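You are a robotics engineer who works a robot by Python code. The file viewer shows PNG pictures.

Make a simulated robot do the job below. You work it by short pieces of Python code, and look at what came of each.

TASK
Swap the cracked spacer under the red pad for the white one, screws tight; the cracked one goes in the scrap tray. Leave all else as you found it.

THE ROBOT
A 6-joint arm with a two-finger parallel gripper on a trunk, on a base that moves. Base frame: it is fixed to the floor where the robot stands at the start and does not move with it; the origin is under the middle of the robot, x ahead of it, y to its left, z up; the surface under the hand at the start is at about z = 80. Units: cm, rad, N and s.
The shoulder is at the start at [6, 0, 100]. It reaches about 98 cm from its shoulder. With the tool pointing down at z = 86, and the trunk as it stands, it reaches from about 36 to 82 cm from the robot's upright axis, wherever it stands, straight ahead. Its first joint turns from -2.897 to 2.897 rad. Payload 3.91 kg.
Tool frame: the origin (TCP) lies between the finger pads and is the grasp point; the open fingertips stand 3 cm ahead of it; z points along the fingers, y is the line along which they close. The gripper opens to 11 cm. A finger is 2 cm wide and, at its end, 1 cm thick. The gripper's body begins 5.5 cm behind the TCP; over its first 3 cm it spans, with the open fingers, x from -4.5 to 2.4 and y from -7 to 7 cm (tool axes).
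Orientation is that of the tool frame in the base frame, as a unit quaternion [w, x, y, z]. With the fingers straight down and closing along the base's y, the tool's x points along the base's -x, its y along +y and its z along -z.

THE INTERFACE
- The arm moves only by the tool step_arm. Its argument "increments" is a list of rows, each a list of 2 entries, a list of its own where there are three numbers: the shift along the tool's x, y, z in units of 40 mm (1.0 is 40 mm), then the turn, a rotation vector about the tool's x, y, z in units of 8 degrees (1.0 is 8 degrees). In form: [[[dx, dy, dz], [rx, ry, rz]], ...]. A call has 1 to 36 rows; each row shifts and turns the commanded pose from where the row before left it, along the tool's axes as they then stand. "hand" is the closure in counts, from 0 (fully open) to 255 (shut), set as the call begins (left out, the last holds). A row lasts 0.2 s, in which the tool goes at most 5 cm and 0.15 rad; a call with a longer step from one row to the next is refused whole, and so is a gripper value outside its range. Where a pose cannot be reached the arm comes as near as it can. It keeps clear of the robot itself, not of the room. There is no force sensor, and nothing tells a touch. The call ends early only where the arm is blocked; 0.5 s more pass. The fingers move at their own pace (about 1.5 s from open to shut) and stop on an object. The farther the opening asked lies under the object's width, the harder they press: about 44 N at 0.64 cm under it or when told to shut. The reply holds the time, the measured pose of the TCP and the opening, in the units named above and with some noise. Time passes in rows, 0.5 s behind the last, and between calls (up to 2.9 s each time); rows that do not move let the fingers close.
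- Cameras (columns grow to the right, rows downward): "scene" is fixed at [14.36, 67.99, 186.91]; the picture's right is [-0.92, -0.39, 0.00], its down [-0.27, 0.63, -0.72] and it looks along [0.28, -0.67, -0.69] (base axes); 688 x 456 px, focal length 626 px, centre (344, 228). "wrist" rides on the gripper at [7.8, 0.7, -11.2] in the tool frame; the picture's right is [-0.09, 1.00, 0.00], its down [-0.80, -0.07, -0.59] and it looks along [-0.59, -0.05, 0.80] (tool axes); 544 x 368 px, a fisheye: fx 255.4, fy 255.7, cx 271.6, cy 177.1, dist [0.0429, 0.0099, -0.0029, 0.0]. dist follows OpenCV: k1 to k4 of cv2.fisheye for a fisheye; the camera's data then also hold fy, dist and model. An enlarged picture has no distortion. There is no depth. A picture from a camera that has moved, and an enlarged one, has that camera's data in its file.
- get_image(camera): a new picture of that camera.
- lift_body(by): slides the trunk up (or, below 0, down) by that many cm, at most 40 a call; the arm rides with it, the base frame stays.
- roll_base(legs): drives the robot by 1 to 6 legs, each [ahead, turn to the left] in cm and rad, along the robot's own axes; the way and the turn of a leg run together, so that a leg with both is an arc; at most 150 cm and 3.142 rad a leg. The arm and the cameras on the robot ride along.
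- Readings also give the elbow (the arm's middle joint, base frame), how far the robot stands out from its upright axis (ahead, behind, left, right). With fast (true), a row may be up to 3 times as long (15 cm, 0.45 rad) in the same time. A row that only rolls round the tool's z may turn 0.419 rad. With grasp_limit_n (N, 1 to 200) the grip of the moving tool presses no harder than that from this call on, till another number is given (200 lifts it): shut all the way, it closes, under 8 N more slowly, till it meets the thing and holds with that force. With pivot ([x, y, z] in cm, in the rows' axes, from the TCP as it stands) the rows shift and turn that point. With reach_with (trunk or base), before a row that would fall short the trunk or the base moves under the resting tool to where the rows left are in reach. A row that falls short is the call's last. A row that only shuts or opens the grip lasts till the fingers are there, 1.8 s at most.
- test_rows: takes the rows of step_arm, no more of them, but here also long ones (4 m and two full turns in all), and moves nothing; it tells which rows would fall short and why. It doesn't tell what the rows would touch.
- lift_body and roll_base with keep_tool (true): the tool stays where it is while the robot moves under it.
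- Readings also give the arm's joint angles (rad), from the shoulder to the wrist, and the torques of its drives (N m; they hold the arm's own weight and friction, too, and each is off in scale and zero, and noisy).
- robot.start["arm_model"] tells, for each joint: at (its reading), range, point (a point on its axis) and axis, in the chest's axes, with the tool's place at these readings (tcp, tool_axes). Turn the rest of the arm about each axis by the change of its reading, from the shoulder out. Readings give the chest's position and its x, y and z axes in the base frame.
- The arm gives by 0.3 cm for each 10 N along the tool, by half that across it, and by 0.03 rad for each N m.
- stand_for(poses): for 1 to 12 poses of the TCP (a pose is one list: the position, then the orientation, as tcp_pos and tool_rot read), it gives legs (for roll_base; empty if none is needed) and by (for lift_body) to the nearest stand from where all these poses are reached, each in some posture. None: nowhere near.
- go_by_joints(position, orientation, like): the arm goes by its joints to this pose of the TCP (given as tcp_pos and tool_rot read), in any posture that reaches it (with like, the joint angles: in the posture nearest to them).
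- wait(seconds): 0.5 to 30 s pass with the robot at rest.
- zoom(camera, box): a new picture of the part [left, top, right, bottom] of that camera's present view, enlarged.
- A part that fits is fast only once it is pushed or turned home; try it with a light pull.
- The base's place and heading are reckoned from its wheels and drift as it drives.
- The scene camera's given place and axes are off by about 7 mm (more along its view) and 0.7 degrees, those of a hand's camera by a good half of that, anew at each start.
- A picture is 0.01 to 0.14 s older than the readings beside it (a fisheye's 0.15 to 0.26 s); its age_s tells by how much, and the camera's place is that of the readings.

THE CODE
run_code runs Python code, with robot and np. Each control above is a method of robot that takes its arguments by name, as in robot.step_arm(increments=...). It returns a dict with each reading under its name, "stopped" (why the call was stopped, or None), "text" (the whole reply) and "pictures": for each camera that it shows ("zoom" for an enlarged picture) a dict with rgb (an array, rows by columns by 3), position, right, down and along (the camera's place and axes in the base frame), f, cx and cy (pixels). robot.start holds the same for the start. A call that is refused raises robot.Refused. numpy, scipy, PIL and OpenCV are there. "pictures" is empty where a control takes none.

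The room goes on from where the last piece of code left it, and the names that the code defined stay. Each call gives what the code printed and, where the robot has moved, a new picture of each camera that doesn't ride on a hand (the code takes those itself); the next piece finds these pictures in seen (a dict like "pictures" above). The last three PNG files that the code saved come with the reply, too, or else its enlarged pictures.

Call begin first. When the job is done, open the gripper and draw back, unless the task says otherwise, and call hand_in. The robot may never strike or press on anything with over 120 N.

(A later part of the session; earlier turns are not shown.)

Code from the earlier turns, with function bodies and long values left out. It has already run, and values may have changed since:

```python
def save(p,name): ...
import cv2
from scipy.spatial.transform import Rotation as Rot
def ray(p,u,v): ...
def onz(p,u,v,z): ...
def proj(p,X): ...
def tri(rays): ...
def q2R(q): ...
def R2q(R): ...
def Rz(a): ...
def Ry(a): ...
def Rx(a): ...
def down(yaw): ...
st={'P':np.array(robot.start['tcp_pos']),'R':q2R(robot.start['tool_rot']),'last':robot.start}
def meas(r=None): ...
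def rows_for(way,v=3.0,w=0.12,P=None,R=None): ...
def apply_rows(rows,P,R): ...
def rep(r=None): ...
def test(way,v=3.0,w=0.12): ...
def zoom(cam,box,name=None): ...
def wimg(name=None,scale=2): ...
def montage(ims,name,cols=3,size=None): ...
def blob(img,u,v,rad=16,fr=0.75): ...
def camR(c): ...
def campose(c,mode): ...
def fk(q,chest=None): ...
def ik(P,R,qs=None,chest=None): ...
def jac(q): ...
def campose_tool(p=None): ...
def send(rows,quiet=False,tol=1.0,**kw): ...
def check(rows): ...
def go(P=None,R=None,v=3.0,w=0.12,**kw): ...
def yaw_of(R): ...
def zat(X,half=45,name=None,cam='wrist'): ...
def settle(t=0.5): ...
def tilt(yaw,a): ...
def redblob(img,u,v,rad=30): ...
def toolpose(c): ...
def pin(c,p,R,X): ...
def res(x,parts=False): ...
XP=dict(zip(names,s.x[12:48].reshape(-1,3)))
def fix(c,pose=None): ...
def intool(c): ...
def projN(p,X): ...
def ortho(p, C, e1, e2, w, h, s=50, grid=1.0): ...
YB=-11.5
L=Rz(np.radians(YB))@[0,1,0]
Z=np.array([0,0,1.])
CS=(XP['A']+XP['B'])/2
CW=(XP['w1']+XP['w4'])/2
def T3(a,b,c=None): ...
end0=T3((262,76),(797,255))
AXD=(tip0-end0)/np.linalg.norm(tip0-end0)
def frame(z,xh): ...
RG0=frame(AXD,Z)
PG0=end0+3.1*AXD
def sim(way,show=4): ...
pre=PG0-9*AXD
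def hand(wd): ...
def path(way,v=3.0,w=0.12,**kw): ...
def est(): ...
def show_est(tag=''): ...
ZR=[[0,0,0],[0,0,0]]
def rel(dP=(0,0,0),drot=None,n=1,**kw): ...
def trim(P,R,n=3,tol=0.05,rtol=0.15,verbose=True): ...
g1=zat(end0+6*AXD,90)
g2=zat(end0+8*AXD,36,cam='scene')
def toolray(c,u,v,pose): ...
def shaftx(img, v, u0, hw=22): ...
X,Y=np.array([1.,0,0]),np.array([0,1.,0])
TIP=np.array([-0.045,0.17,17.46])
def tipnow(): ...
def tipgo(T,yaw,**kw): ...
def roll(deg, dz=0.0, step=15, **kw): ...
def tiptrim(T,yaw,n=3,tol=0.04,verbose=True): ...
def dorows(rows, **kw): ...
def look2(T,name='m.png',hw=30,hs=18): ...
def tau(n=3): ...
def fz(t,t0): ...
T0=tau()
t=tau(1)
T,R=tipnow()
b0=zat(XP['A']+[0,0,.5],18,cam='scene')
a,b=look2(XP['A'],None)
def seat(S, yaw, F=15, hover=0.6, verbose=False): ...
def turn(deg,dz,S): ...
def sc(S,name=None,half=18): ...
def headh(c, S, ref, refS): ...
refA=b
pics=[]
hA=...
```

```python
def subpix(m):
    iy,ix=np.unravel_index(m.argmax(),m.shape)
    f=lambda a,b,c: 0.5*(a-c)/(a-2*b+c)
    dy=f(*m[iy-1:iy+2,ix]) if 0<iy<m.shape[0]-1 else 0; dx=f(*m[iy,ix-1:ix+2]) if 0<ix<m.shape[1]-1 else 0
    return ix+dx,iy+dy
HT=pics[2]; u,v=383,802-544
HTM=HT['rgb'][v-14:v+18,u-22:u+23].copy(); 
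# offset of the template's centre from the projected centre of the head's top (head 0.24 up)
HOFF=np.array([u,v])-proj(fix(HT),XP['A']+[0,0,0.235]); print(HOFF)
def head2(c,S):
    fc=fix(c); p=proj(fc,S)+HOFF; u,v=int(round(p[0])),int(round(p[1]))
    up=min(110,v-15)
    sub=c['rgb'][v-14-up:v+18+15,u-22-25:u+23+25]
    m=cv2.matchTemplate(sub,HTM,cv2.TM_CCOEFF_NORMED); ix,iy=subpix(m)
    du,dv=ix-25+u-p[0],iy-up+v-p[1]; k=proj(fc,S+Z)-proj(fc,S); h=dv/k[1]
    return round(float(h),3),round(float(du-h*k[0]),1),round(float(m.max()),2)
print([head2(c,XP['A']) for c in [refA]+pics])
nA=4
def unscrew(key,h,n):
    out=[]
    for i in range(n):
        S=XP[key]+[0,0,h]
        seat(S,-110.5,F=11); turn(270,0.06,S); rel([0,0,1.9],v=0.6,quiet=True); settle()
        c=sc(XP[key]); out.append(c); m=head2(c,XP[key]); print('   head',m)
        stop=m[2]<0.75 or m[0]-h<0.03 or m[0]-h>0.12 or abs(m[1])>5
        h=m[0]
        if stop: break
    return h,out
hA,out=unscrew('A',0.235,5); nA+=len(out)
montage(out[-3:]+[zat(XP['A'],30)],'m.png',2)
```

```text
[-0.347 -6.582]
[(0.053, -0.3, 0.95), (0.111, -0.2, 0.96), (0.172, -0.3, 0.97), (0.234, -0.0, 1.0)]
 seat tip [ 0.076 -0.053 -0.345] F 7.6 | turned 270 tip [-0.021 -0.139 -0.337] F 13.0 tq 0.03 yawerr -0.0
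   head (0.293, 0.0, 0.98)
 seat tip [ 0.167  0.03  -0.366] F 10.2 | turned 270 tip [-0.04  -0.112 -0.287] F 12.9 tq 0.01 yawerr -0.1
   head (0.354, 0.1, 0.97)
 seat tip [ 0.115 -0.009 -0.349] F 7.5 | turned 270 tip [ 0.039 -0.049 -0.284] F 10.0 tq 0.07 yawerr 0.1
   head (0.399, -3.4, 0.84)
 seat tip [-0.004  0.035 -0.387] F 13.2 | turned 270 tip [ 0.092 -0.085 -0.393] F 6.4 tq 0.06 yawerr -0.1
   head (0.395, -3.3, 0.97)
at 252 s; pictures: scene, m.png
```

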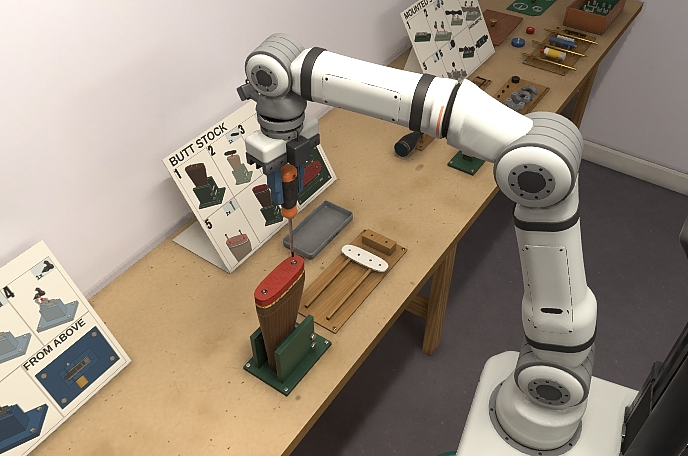

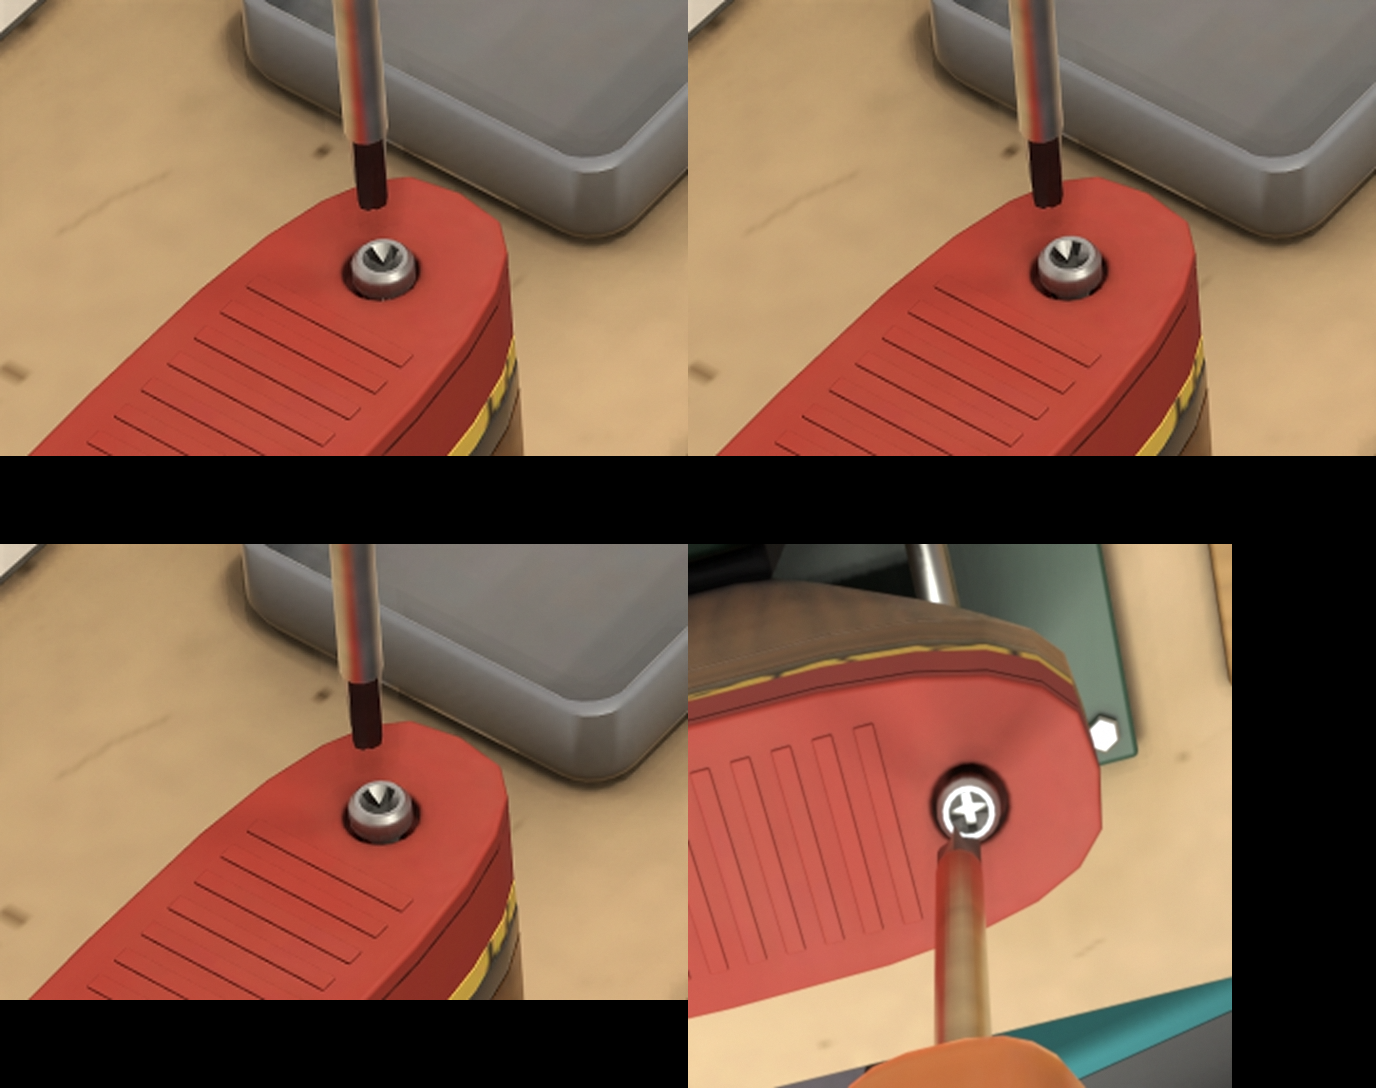

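```python
rel([0,0,1.5],quiet=True)
tipgo(XP['B']+[0,0,2.5],159.5,v=2,quiet=True)
c=sc(XP['B']); print(head2(c,XP['B']))
seat(XP['B'],-110.5,F=15); 
for dg in [5,5,5,5]: turn(dg,0,XP['B'])
turn(250,0.06,XP['B']); rel([0,0,2.0],v=0.6,quiet=True); settle(); c=sc(XP['B']); m=head2(c,XP['B']); print(m)
hB,out=unscrew('B',m[0],8)
montage(out[-3:]+[zat(XP['B'],30)],'m.png',2)
```

```text
(0.023, -0.5, 0.89)
 seat tip [ 0.122 -0.049 -0.381] F 16.1 | turned 5 tip [ 0.135 -0.121 -0.339] F 15.8 tq 0.03 yawerr -0.1
 | turned 5 tip [ 0.19  0.04 -0.39] F 15.2 tq -0.01 yawerr -0.4
 | turned 5 tip [ 0.125 -0.036 -0.324] F 15.4 tq -0.03 yawerr 0.0
 | turned 5 tip [ 0.211 -0.052 -0.345] F 15.7 tq 0.0 yawerr -0.1
 | turned 250 tip [-0.052 -0.051 -0.308] F 14.9 tq 0.04 yawerr 0.2
(0.081, 0.4, 0.9)
 seat tip [ 0.165 -0.042 -0.376] F 13.8 | turned 270 tip [-0.044 -0.083 -0.35 ] F 11.5 tq 0.0 yawerr 0.0
   head (0.139, 0.4, 0.9)
 seat tip [ 0.073 -0.001 -0.407] F 6.2 | turned 270 tip [-0.051 -0.039 -0.34 ] F 9.5 tq 0.04 yawerr -0.1
   head (0.205, 0.4, 0.9)
 seat tip [-0.034  0.18  -0.053] F 17.8 | turned 270 tip [0.063 0.006 0.02 ] F 17.1 tq 0.04 yawerr 0.2
   head (0.262, 0.5, 0.93)
 seat tip [ 0.182 -0.039 -0.415] F 11.0 | turned 270 tip [-0.028 -0.14  -0.343] F 12.3 tq 0.05 yawerr -0.2
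   head (0.319, 0.5, 0.92)
 seat tip [ 0.208 -0.025 -0.363] F 11.4 | turned 270 tip [-0.135 -0.216 -0.333] F 12.1 tq 0.04 yawerr 0.1
   head (0.384, 0.4, 0.91)
 seat tip [ 0.114 -0.089 -0.379] F 10.6 | turned 270 tip [ 0.045 -0.112 -0.291] F 12.0 tq 0.06 yawerr -0.3
   head (0.459, 2.2, 0.9)
 seat tip [ 0.105 -0.055 -0.389] F 7.9 | turned 270 tip [-0.023 -0.077 -0.394] F 7.3 tq 0.04 yawerr 0.3
   head (0.391, -3.4, 0.89)
at 379 s; pictures: scene, m.png
```

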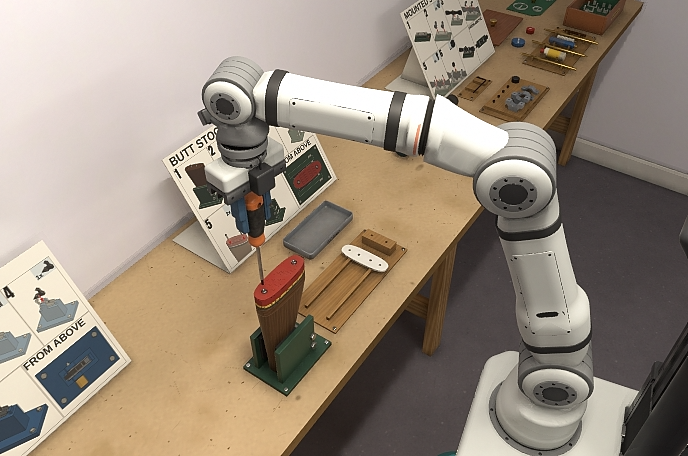

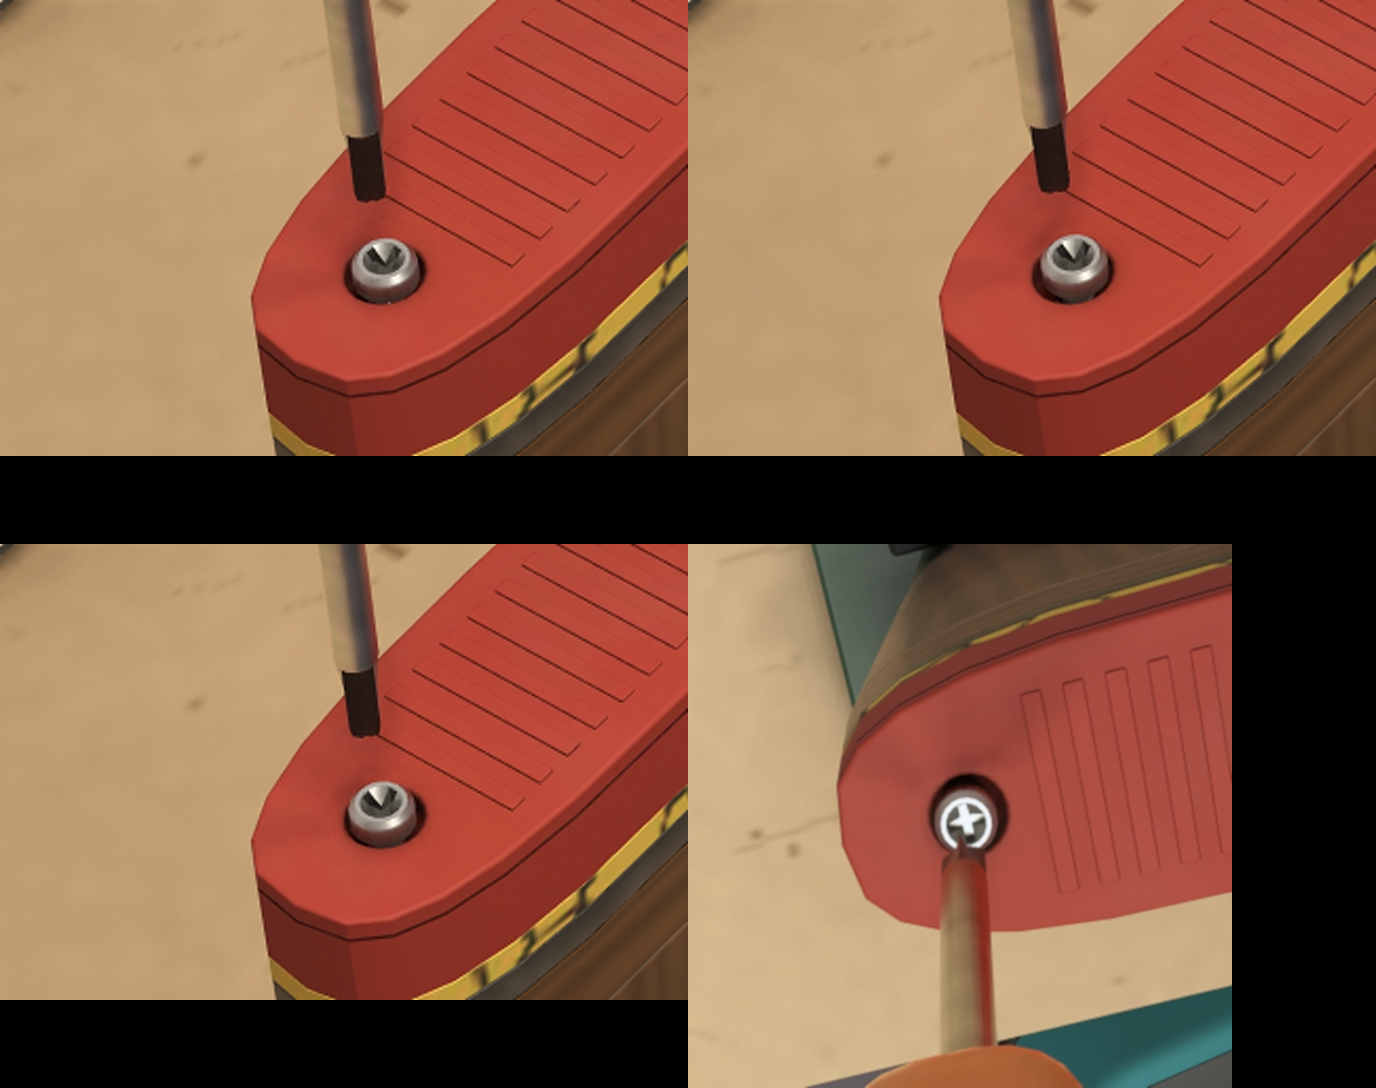

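```python
rel([0,0,4],quiet=True)
go([50,-15,128],st['R'],quiet=True)
dorows(roll(-150-159.5,step=22),quiet=True); 
path([([44,-33,116],down(-190.5)),(pre+[4,0,20],RG0),(PG0+[0,0,6],RG0)])
go(PG0+[0,0,1.5],RG0,v=1.2); settle(); trim(PG0+[0,0,1.5],RG0,2,tol=0.1,rtol=0.4)
t0=tau(2)
for dz in [0.8,0.4,0.2,0.1]:
    rel([0,0,-dz],v=0.4,quiet=True); t=tau(1); P,R=est(); print(P-PG0,(P+R@TIP),t-t0)
g1=zat(end0+6*AXD,90); g2=zat(end0+8*AXD,36,cam='scene'); montage([g1,g2],'m.png')
```

```text
Traceback (most recent call last):
  File "code31", line 3, in <module>
    go([50,-15,128],st['R'],quiet=True)
    ~~^^^^^^^^^^^^^^^^^^^^^^^^^^^^^^^^^
  File "code10", line 50, in go
    rows,_,_=rows_for([(P,R)],v,w); check(rows); return send(rows,**kw)
                                    ~~~~~^^^^^^
  File "code10", line 46, in check
    if e>0.1 or np.any(q[IDX]<RG[IDX,0]+0.01) or np.any(q[IDX]>RG[IDX,1]-0.01): raise RuntimeError(f'limit row {k} {q} {e}')
                                                                                ^^^^^^^^^^^^^^^^^^^^^^^^^^^^^^^^^^^^^^^^^^^^
RuntimeError: limit row 7 [ 0.329  0.173  0.     1.236 -0.     1.733 -3.113] 1.1208975620512424e-14
at 380 s; pictures: scene
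```

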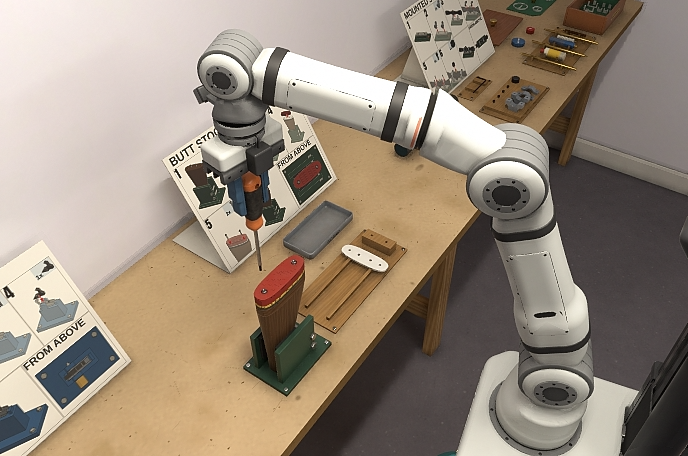

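```python
dorows(roll(-150-159.5,step=22),quiet=True); 
go([50,-15,128],st['R'],quiet=True)
path([([44,-33,116],down(-190.5)),(pre+[4,0,20],RG0),(PG0+[0,0,6],RG0)])
go(PG0+[0,0,1.5],RG0,v=1.2); settle(); trim(PG0+[0,0,1.5],RG0,2,tol=0.1,rtol=0.4)
t0=tau(2)
for dz in [0.8,0.4,0.2,0.1]:
    rel([0,0,-dz],v=0.4,quiet=True); t=tau(1); P,R=est(); print(P-PG0,(P+R@TIP),t-t0)
g1=zat(end0+6*AXD,90); g2=zat(end0+8*AXD,36,cam='scene'); montage([g1,g2],'m.png')
```

```text
t 391.3 P [ 38.54 -38.68  88.07] err [ 0.019 -0.117  0.314] rerr [0.04  0.235 0.048] w 3.23 
   q [1.229, 0.768, 0.0, 2.295, 2.087, 1.456, 0.066] tau [0.55, -23.66, 0.28, -3.18, 0.11, 1.27, 0.06] 
t 392.5 P [ 38.67 -38.46  83.25] err [ 0.149  0.103 -0.006] rerr [0.031 0.073 0.208] w 3.23 
   q [1.223, 0.899, 0.0, 2.253, 2.1, 1.499, -0.01] tau [-0.57, -24.93, 0.06, -2.36, 0.04, 1.22, 0.06] 
 trim 0 [-0.213  0.02  -0.098] [-0.037 -0.207 -0.206]
 trim 1 [0.064 0.153 0.065] [ 0.21   0.326 -0.046]
 trim 2 [ 0.005 -0.153 -0.104] [0.01  0.068 0.16 ]
[-0.095  0.096  0.749] [ 55.505 -41.854  81.187] [-0.135 -0.495  0.33   0.105 -0.035 -0.025 -0.045]
[0.021 0.112 0.319] [ 55.624 -41.822  80.757] [-0.115 -0.685  0.15   0.465  0.005 -0.035  0.015]
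[-0.013  0.107  0.2  ] [ 55.589 -41.833  80.643] [ 0.025 -0.555  0.04   0.405 -0.035 -0.025 -0.025]
[-0.031  0.142  0.042] [ 55.566 -41.859  80.592] [-0.525  1.805  0.15   2.395 -0.515 -0.875 -0.015]
at 400 s; pictures: scene, m.png
```

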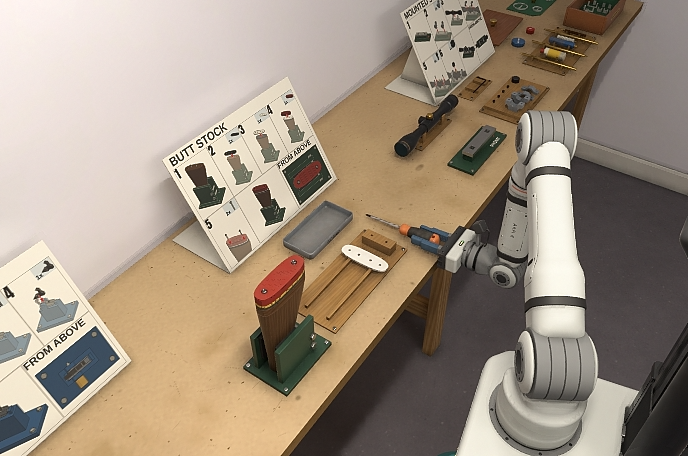

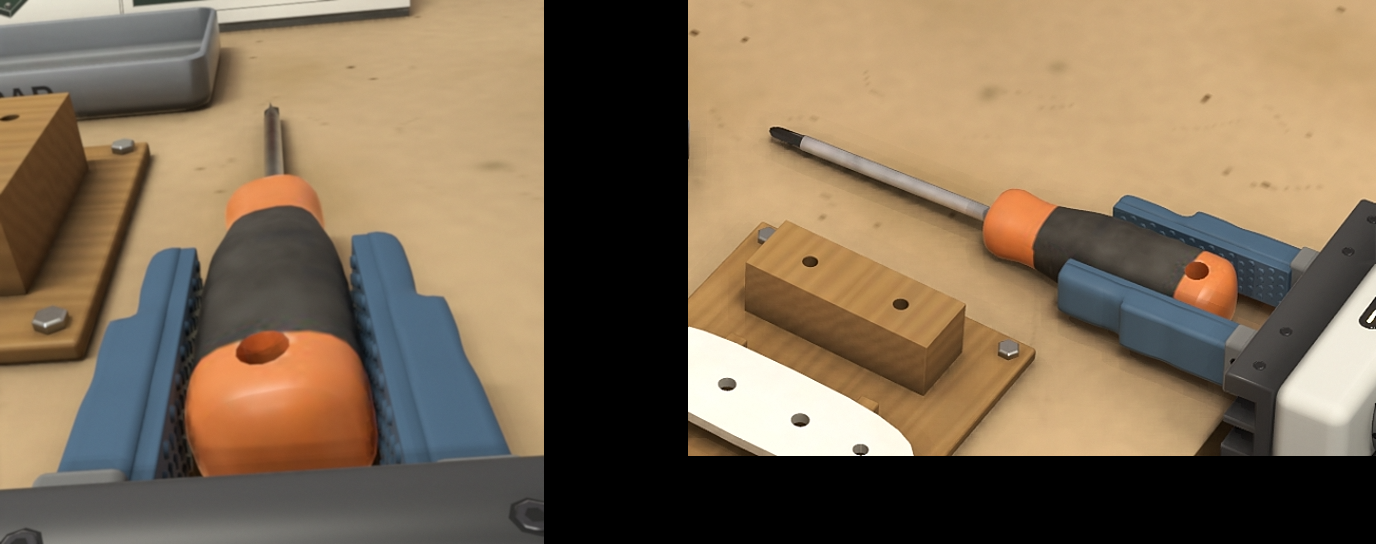

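```python
rel([0,0,0.04],quiet=True)
send([ZR,ZR,ZR],hand=hand(5.3)); settle(1)
g1=zat(end0+6*AXD,90)
go(PG0-9*AXD+[0,0,0.2],RG0,v=1.2,quiet=True)
path([(pre+[3,0,18],RG0),([40,-39,105],down(-190.5)),([45,-25,114],down(-100))])
g2=zat(end0+8*AXD,36,cam='scene'); montage([g1,g2],'m.png')
```

```text
t 401.9 P [ 38.52 -38.35  81.74] err [-0.001  0.213 -0.056] rerr [-0.226  0.097 -0.186] w 5.35 
   q [1.227, 0.942, 0.0, 2.243, 2.105, 1.518, -0.042] tau [0.15, -24.48, 0.1, -1.57, 0.01, 1.16, 0.04] 
t 412.1 P [ 44.93 -24.65 114.22] err [-0.07  0.35  0.22] rerr [-0.221  0.263 -0.139] w 5.35 
   q [0.564, 0.138, 0.0, 1.656, -0.005, 1.349, 1.185] tau [0.37, -15.95, -0.04, -11.99, 0.12, 0.04, 0.06]
at 412 s; pictures: scene, m.png
```

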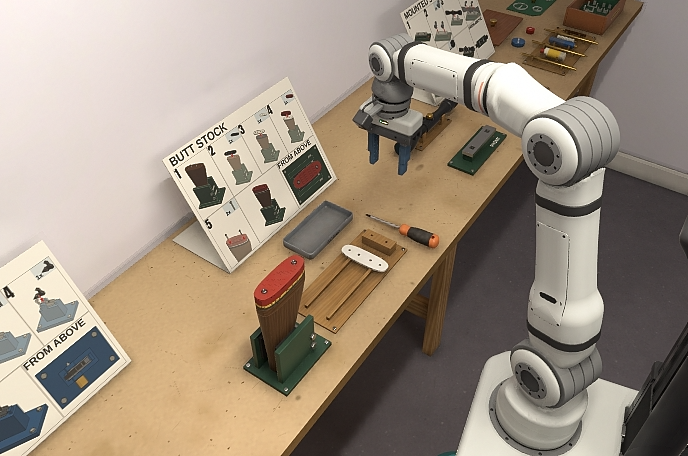

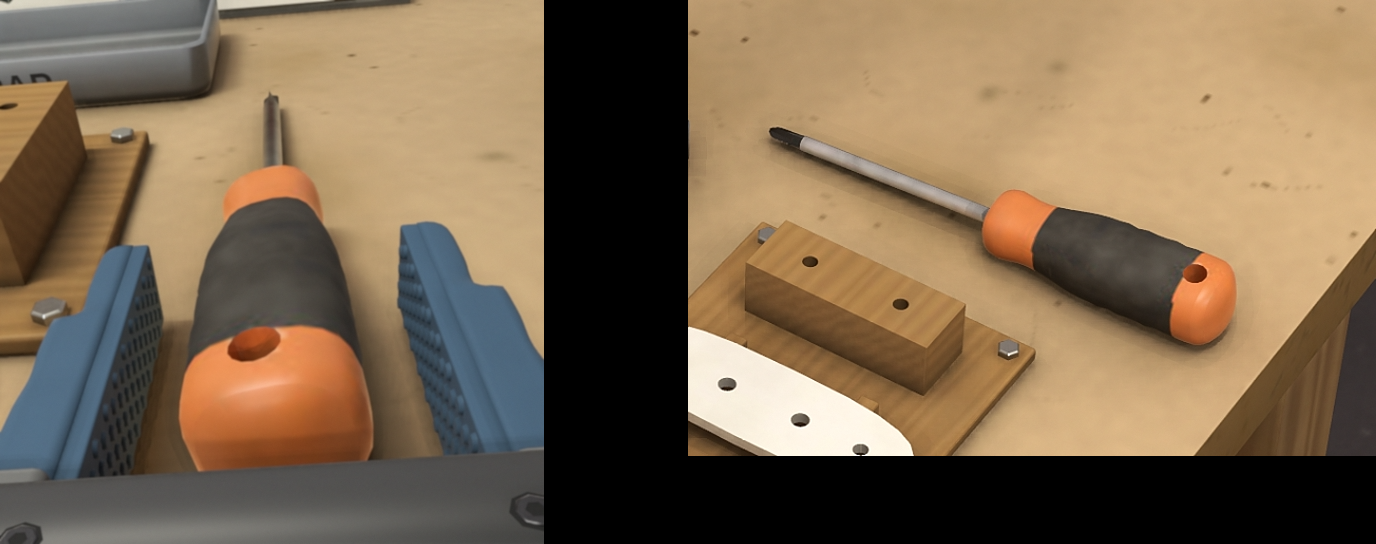

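```python
def goyaw(P,yaw,**kw):
    # straight move while turning the short way in joint terms
    y0=yaw_of(st['R']); q=st['last']['joint angles']; yj=-np.degrees(q[0]+q[6]); y0+=360*round((yj-y0)/360)
    n=max(1,int(np.ceil(abs(yaw-y0)/80))); P0=st['P'].copy(); P=np.array(P,float)
    return path([(P0+(P-P0)*i/n,down(y0+(yaw-y0)*i/n)) for i in range(1,n+1)],**kw)
YS=78.5
goyaw(CS+[0,0,9],YS,hand=hand(6.0),quiet=True)
go(CS+[0,0,4.5],down(YS),v=1.5,quiet=True); settle(); trim(CS+[0,0,4.5],down(YS),3,tol=0.06,rtol=0.3)
PP=np.array([CS[0],CS[1],106.1])
go(PP,down(YS),v=0.8); settle(); trim(PP,down(YS),2,tol=0.07,rtol=0.35)
a=zat(CS,110); b=zat(CS,30,cam='scene'); montage([a,b],'m.png')
```

```text
trim 0 [-0.129 -0.023 -0.118] [ 0.003 -0.063  0.15 ]
 trim 1 [ 0.018 -0.083  0.23 ] [ 0.057 -0.035  0.152]
 trim 2 [-0.075 -0.12  -0.136] [ 0.097 -0.071  0.101]
 trim 3 [-0.059  0.195  0.098] [ 0.081 -0.069  0.164]
t 424.0 P [ 54.46   3.99 106.14] err [ 0.078 -0.045  0.04 ] rerr [-0.073  0.089 -0.107] w 5.93 
   q [-0.084, 0.239, 0.0, 1.744, -0.002, 1.161, -1.285] tau [-0.19, -19.15, -0.09, -11.55, 0.06, 0.17, 0.08] 
 trim 0 [ 0.036  0.075 -0.032] [ 0.097 -0.09   0.118]
 trim 1 [0.046 0.042 0.035] [-0.034  0.405 -0.398]
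 trim 2 [-0.031 -0.002 -0.012] [-0.337 -0.256  0.159]
at 426 s; pictures: scene, m.png
```

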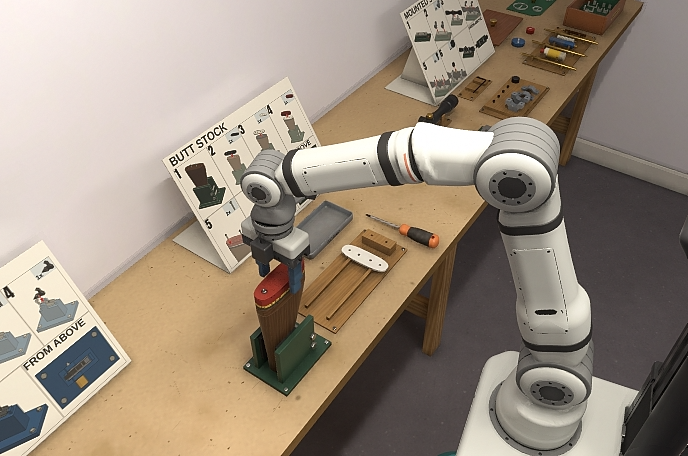

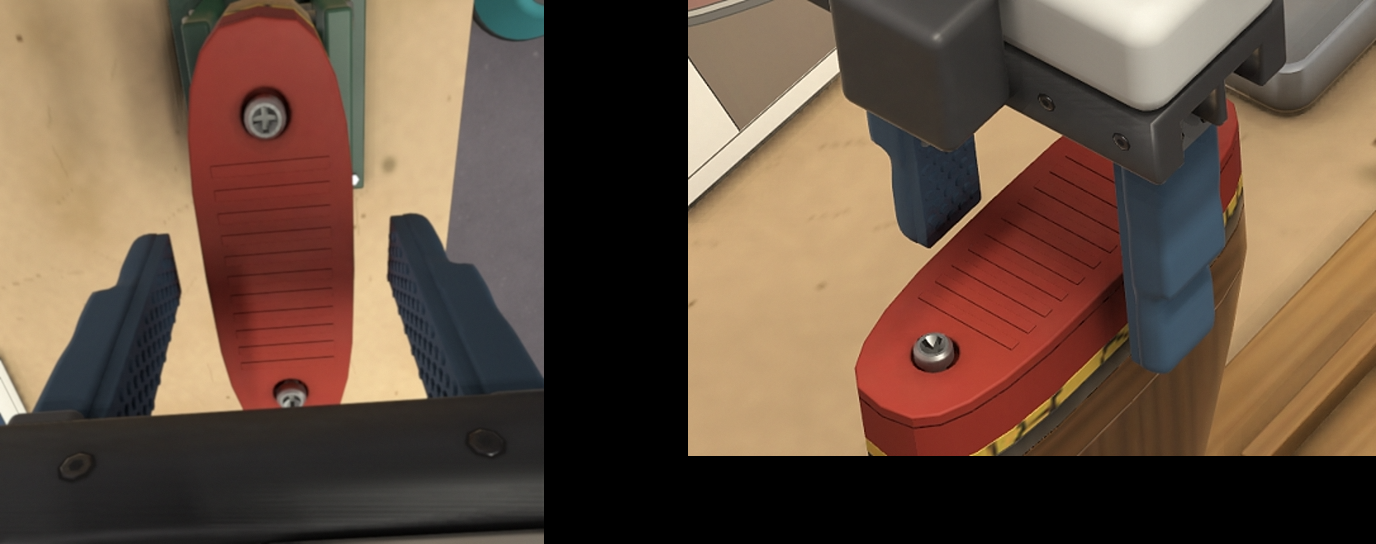

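```python
def overlay(c,pts,col=(0,255,0),lines=None):
    im=c['rgb'].copy() if 'ov' not in c else c['ov']
    for Xp in pts:
        u,v=proj(c,Xp); cv2.circle(im,(int(round(u*16)),int(round(v*16))),24,col,-1,cv2.LINE_AA,4)
    return im
def fingerpts(P,R,w):
    return [P+R@np.array([x,s*(w/2+t),3.0]) for x in(-1,1) for s in(-1,1) for t in (0,1)]
P,R=est(); wd=st['last']['width']
a=zat(P+R@[0,0,3],65); b=zat(P+R@[0,0,2.5],22,cam='scene')
montage([overlay(fix(a),fingerpts(P,R,wd)),overlay(fix(b),fingerpts(P,R,wd))],'m.png')
```

```text
at 426 s; pictures: m.png
```

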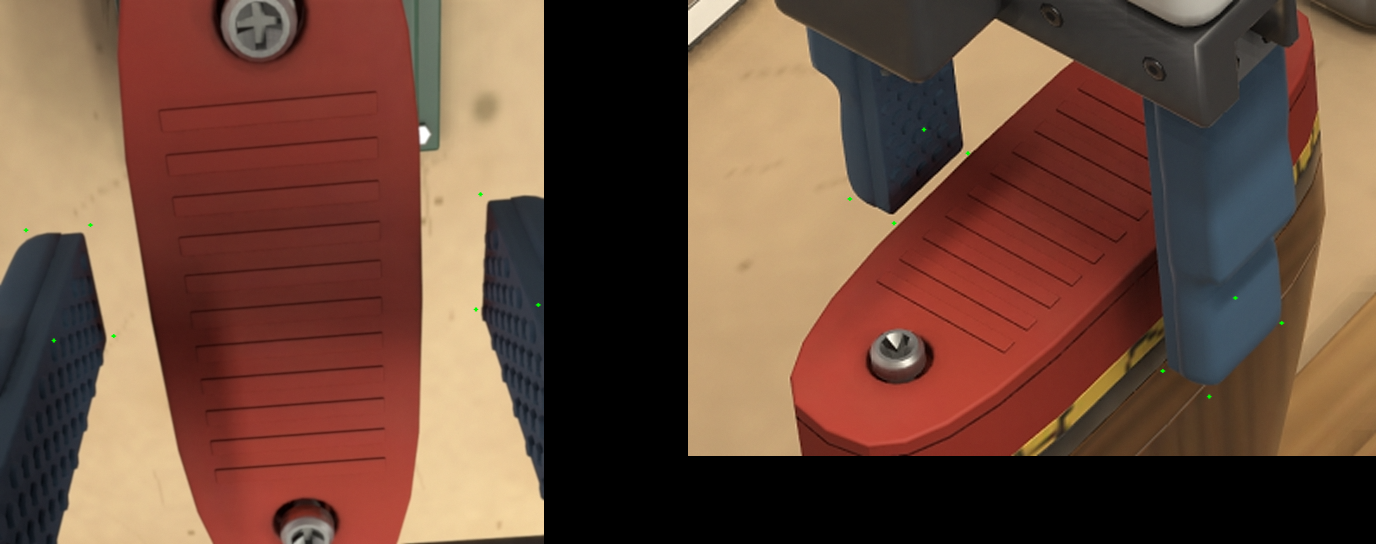

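```python
go(CS+[0,0,4.2],down(YS),v=1,quiet=True)
send([ZR]*3,hand=hand(0.8),quiet=True); settle(1)
t0=tau(3)
for dz in [0.6,0.3,0.15,0.15,0.15,0.15,0.15,0.15]:
    rel([0,0,-dz],quiet=True); t=tau(2); P,R=est(); f=fz(t,t0); print(round(st['P'][2]-CS[2],2),round(P[2]-CS[2],3),round(fk(st['last']['joint angles'])[0][2]-CS[2],3),f.round(1))
    if f>9: break
b=zat(CS,20,'m.png',cam='scene')
go(CS+[0,0,4.5],down(YS),v=1,quiet=True)
```

```text
3.6 3.546 3.619 -0.2
3.3 3.3 3.389 0.1
3.15 3.038 3.172 -0.4
3.0 3.131 3.1 0.1
2.85 2.946 3.028 3.7
2.7 2.915 3.005 7.2
2.55 2.911 3.005 10.0
at 443 s; pictures: scene, m.png
```

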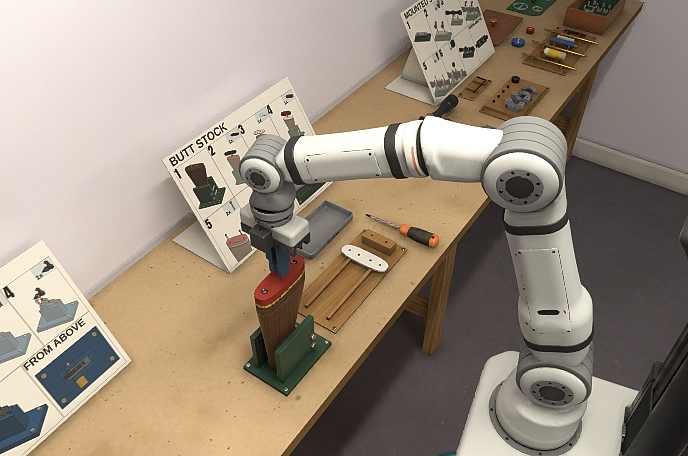

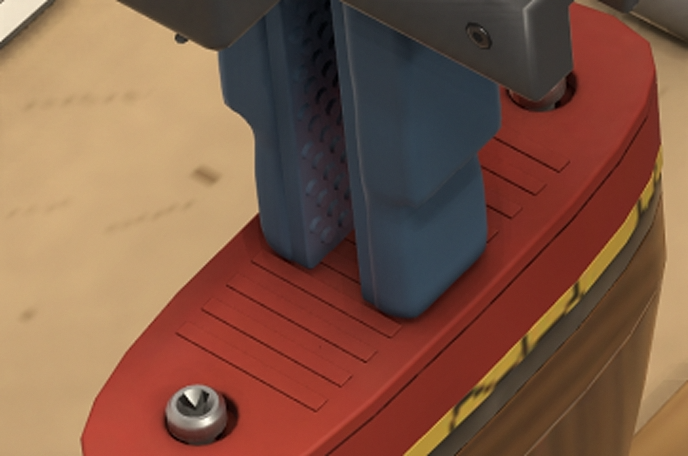

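```python
FT=2.94
LOG=[]
def est_raw():
    p=dict(wimg()); p['P'],p['R']=meas(); return toolpose(p)
def est():
    P,R=est_raw(); Pk,Rk,_,_=fk(st['last']['joint angles'])
    if not LOG or np.linalg.norm(LOG[-1][0]-P)>0.012: LOG.append((P,R,P-Pk))
    nb=[l[2] for l in LOG if np.linalg.norm(l[0]-P)<9 and np.linalg.norm(Rot.from_matrix(l[1]@R.T).as_rotvec())<0.5]
    if len(nb)>=3: P=0.35*P+0.65*(Pk+np.mean(nb,0))
    return P,R
def trim(P,R,n=3,tol=0.05,rtol=0.4,verbose=True):
    P=np.array(P,float)
    for i in range(n+1):
        Pm,Rm=est(); e=P-Pm; er=Rot.from_matrix(R@Rm.T).as_rotvec()
        if verbose: print(' trim',i,e,np.degrees(er))
        rbad=np.degrees(np.abs(er).max())>=rtol
        if i==n or (np.abs(e).max()<tol and not rbad): break
        st['P'],st['R']=Pm,Rm
        rel(0.85*e,0.7*er if rbad else None,quiet=True); settle()
    st['P'],st['R']=P.copy(),R.copy()
    return e
send([ZR]*3,hand=hand(5.5),quiet=True); settle(1); est()
PP=np.array([CS[0],CS[1],102.77+0.35+FT])
go(PP+[0,0,0.6],down(YS),v=0.8,quiet=True); settle(); est()
go(PP,down(YS),v=0.8,quiet=True); settle(); trim(PP,down(YS),4)
send([ZR],hand=255,grasp_limit_n=7,quiet=True); settle(1.0)
send([ZR],hand=255,grasp_limit_n=25,quiet=True); settle(1.0); rep()
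PADG=est(); print(PADG[0]-PP,np.degrees(Rot.from_matrix(PADG[1]@down(YS).T).as_rotvec()))
padref=zat(CS,110); t0=tau(2)
for dz in [0.2,0.2,0.3]:
    rel([0,0,dz],v=0.3,quiet=True); t=tau(1); print(est()[0]-PP,fz(t,t0).round(1))
a=zat(CS,110); b=zat(CS-[0,0,1],30,cam='scene'); montage([a,b],'m.png')
```

```text
trim 0 [ 0.032 -0.059 -0.106] [-0.336 -0.31   0.265]
 trim 1 [-0.03   0.033  0.041] [-0.382 -0.305  0.13 ]
t 453.0 P [ 54.45   4.   106.1 ] err [ 0.068 -0.035  0.04 ] rerr [ 0.355  0.29  -0.107] w 3.93 
   q [-0.08, 0.243, 0.0, 1.738, 0.007, 1.166, -1.29] tau [-0.12, -17.99, 0.14, -11.63, 0.03, 0.05, 0.02] 
[ 0.057 -0.055  0.004] [ 0.371  0.318 -0.122]
[ 0.045 -0.054  0.138] -2.1
[-0.017 -0.07   0.405] -1.4
[-0.009 -0.042  0.655] -1.2
at 457 s; pictures: scene, m.png
```

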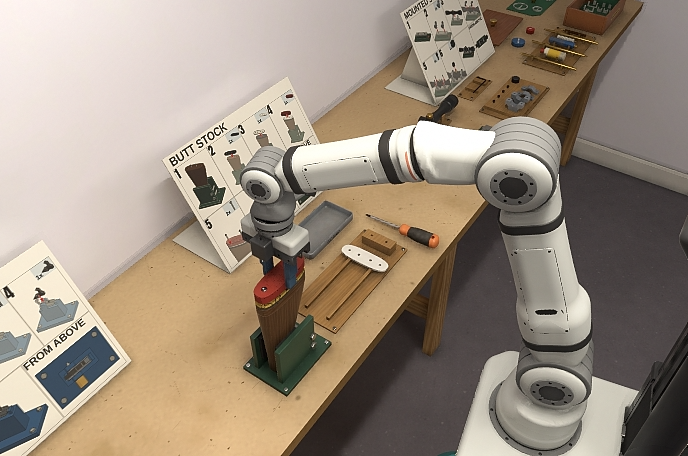

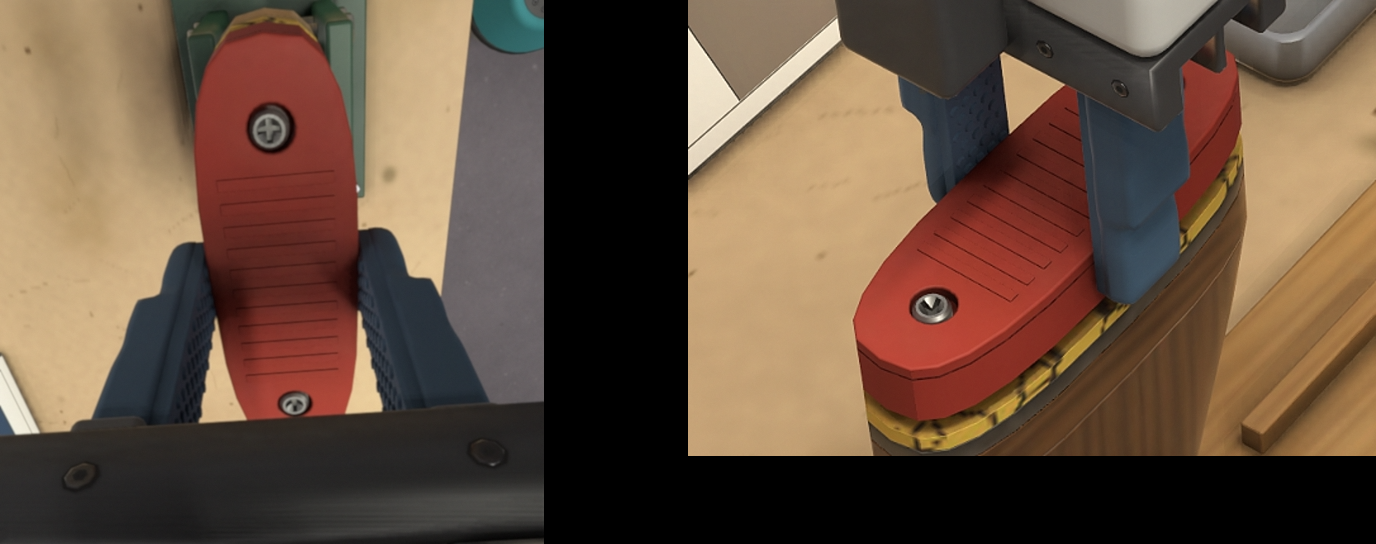

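```python
for dz in [0.4,0.5,0.6,0.8]:
    rel([0,0,dz],v=0.3,quiet=True); t=tau(1); print(est()[0]-PP,fz(t,t0).round(1))
b=zat(CS-[0,0,0],34,cam='scene')
rel([0,0,3],v=0.8,quiet=True); settle()
b2=zat(CS+[0,0,1.5],40,cam='scene'); b2['est']=est(); montage([b,b2],'m.png')
```

```text
[ 0.066 -0.049  0.962] -1.7
[ 0.087 -0.046  1.519] -1.8
[-0.02  -0.017  2.077] -1.1
[-0.024 -0.054  2.864] -1.3
at 464 s; pictures: scene, m.png
```

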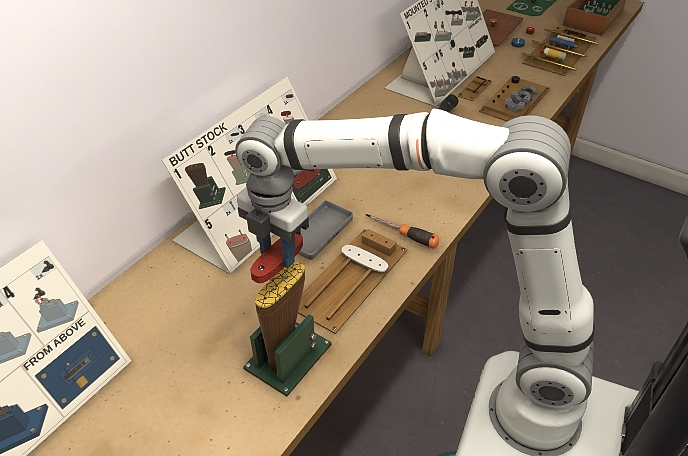

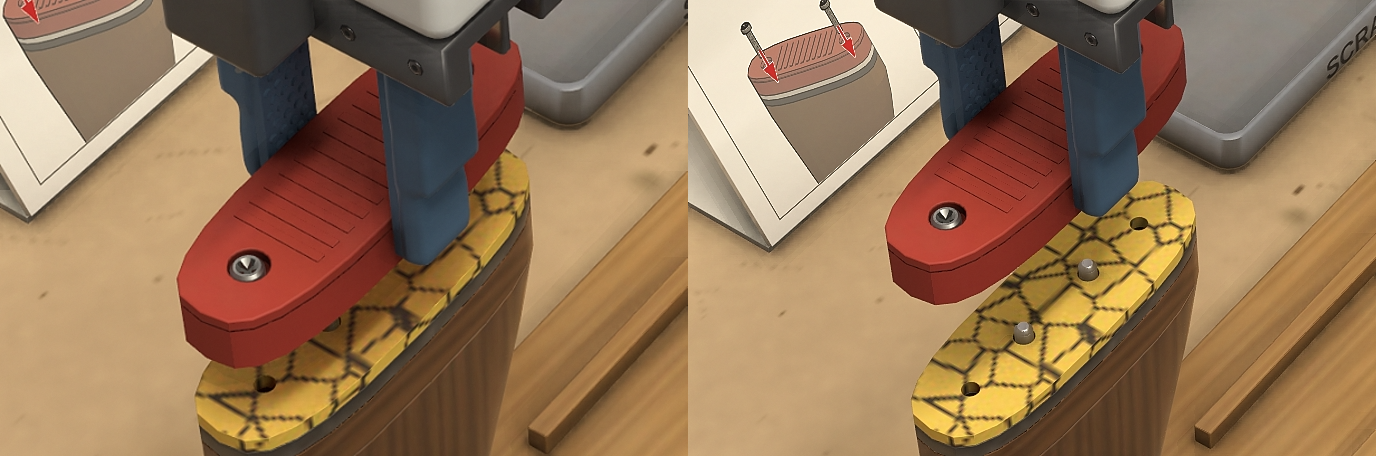

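```python
CP=CW+9.5*L; PR=np.array([CP[0],CP[1],81.67+0.35+FT])
rel([0,0,2],quiet=True)
goyaw([PR[0],PR[1],114],YB,v=2,w=0.08,quiet=True)
go(PR+[0,0,3.5],down(YB),v=2,quiet=True); settle(); est()
trim(PR+[0,0,3.5],down(YB),2,tol=0.1)
b=zat(CP+[0,0,2],36,cam='scene'); b['est']=est(); save(b,'b.png'); padside=b
t0=tau(2)
for dz in [1.5,1.0,0.4,0.3,0.15,0.1,0.1,0.1,0.1]:
    rel([0,0,-dz],v=0.4,quiet=True); t=tau(1); f=fz(t,t0); print(est()[0]-PR,f.round(1))
    if f>2.5: break
a=zat(CP,110); b=zat(CP,30,cam='scene'); montage([a,b],'m.png')
```

```text
trim 0 [ 0.067  0.029 -0.009] [-0.324 -0.231  0.104]
[-0.096  0.123  1.965] -0.5
[-0.04   0.104  0.927] -0.2
[-0.127  0.082  0.532] -0.3
[-0.067  0.129  0.243] -0.3
[-0.136  0.004  0.142] 0.6
[-0.141  0.01   0.104] 3.5
at 481 s; pictures: scene, b.png, m.png
```

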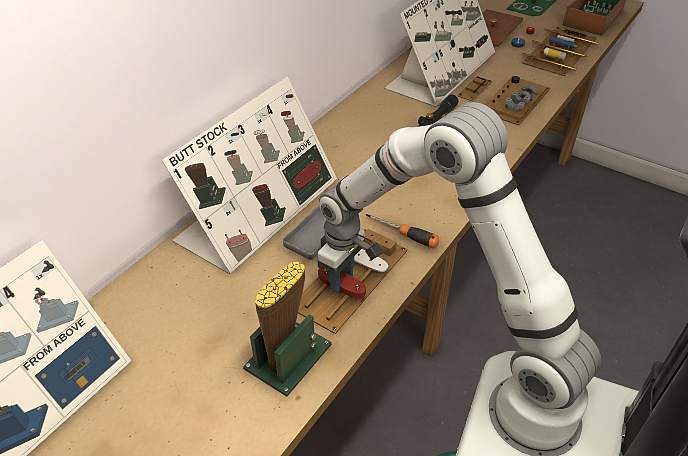

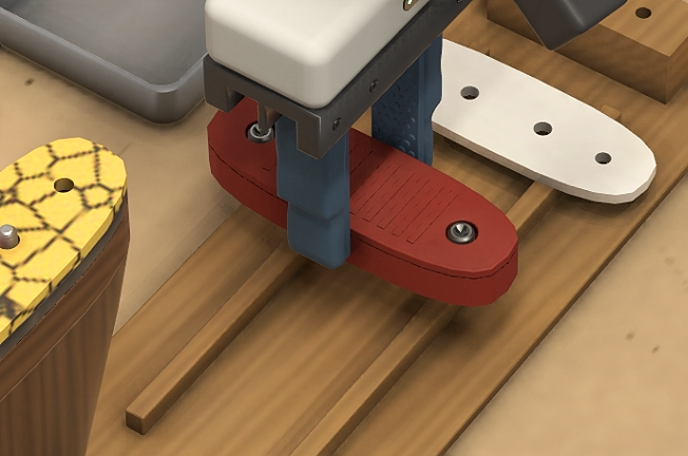

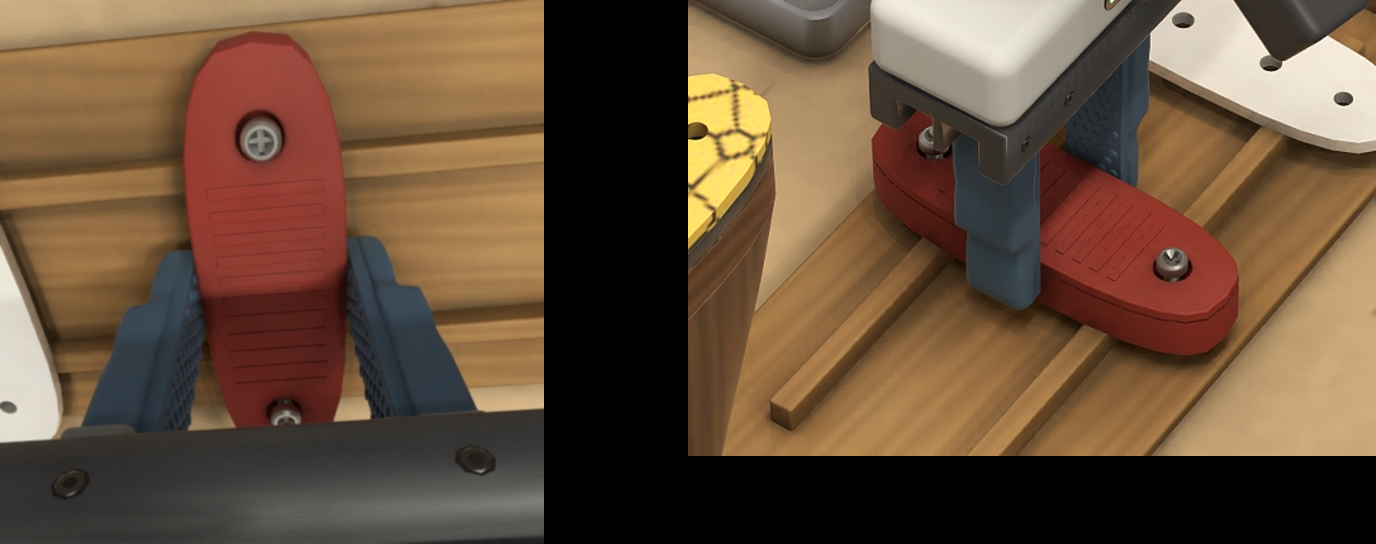

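```python
PADREST=est()
rel([0,0,0.04],quiet=True)
send([ZR]*3,hand=hand(5.6),quiet=True); settle(1)
rel([0,0,5],v=1.2,quiet=True)
go([PR[0]+3,PR[1]-6,100],down(YB),quiet=True); settle()
tr1=zat([63,-31,81],100); 
go([PR[0],PR[1],114],down(YB),quiet=True)
CY=np.array([CS[0],CS[1],102.77])
yv=[]
go(CY+[0,0,8],down(YB),quiet=True); settle(); yv.append(zat(CY,80))
tr2=zat([63,-31,81],40,cam='scene')
goyaw(CY+[0,0,8],YS,quiet=True); settle(); yv.append(zat(CY,80))
montage([tr1,tr2]+yv,'m.png',2)
```

```text
at 495 s; pictures: scene, m.png
```

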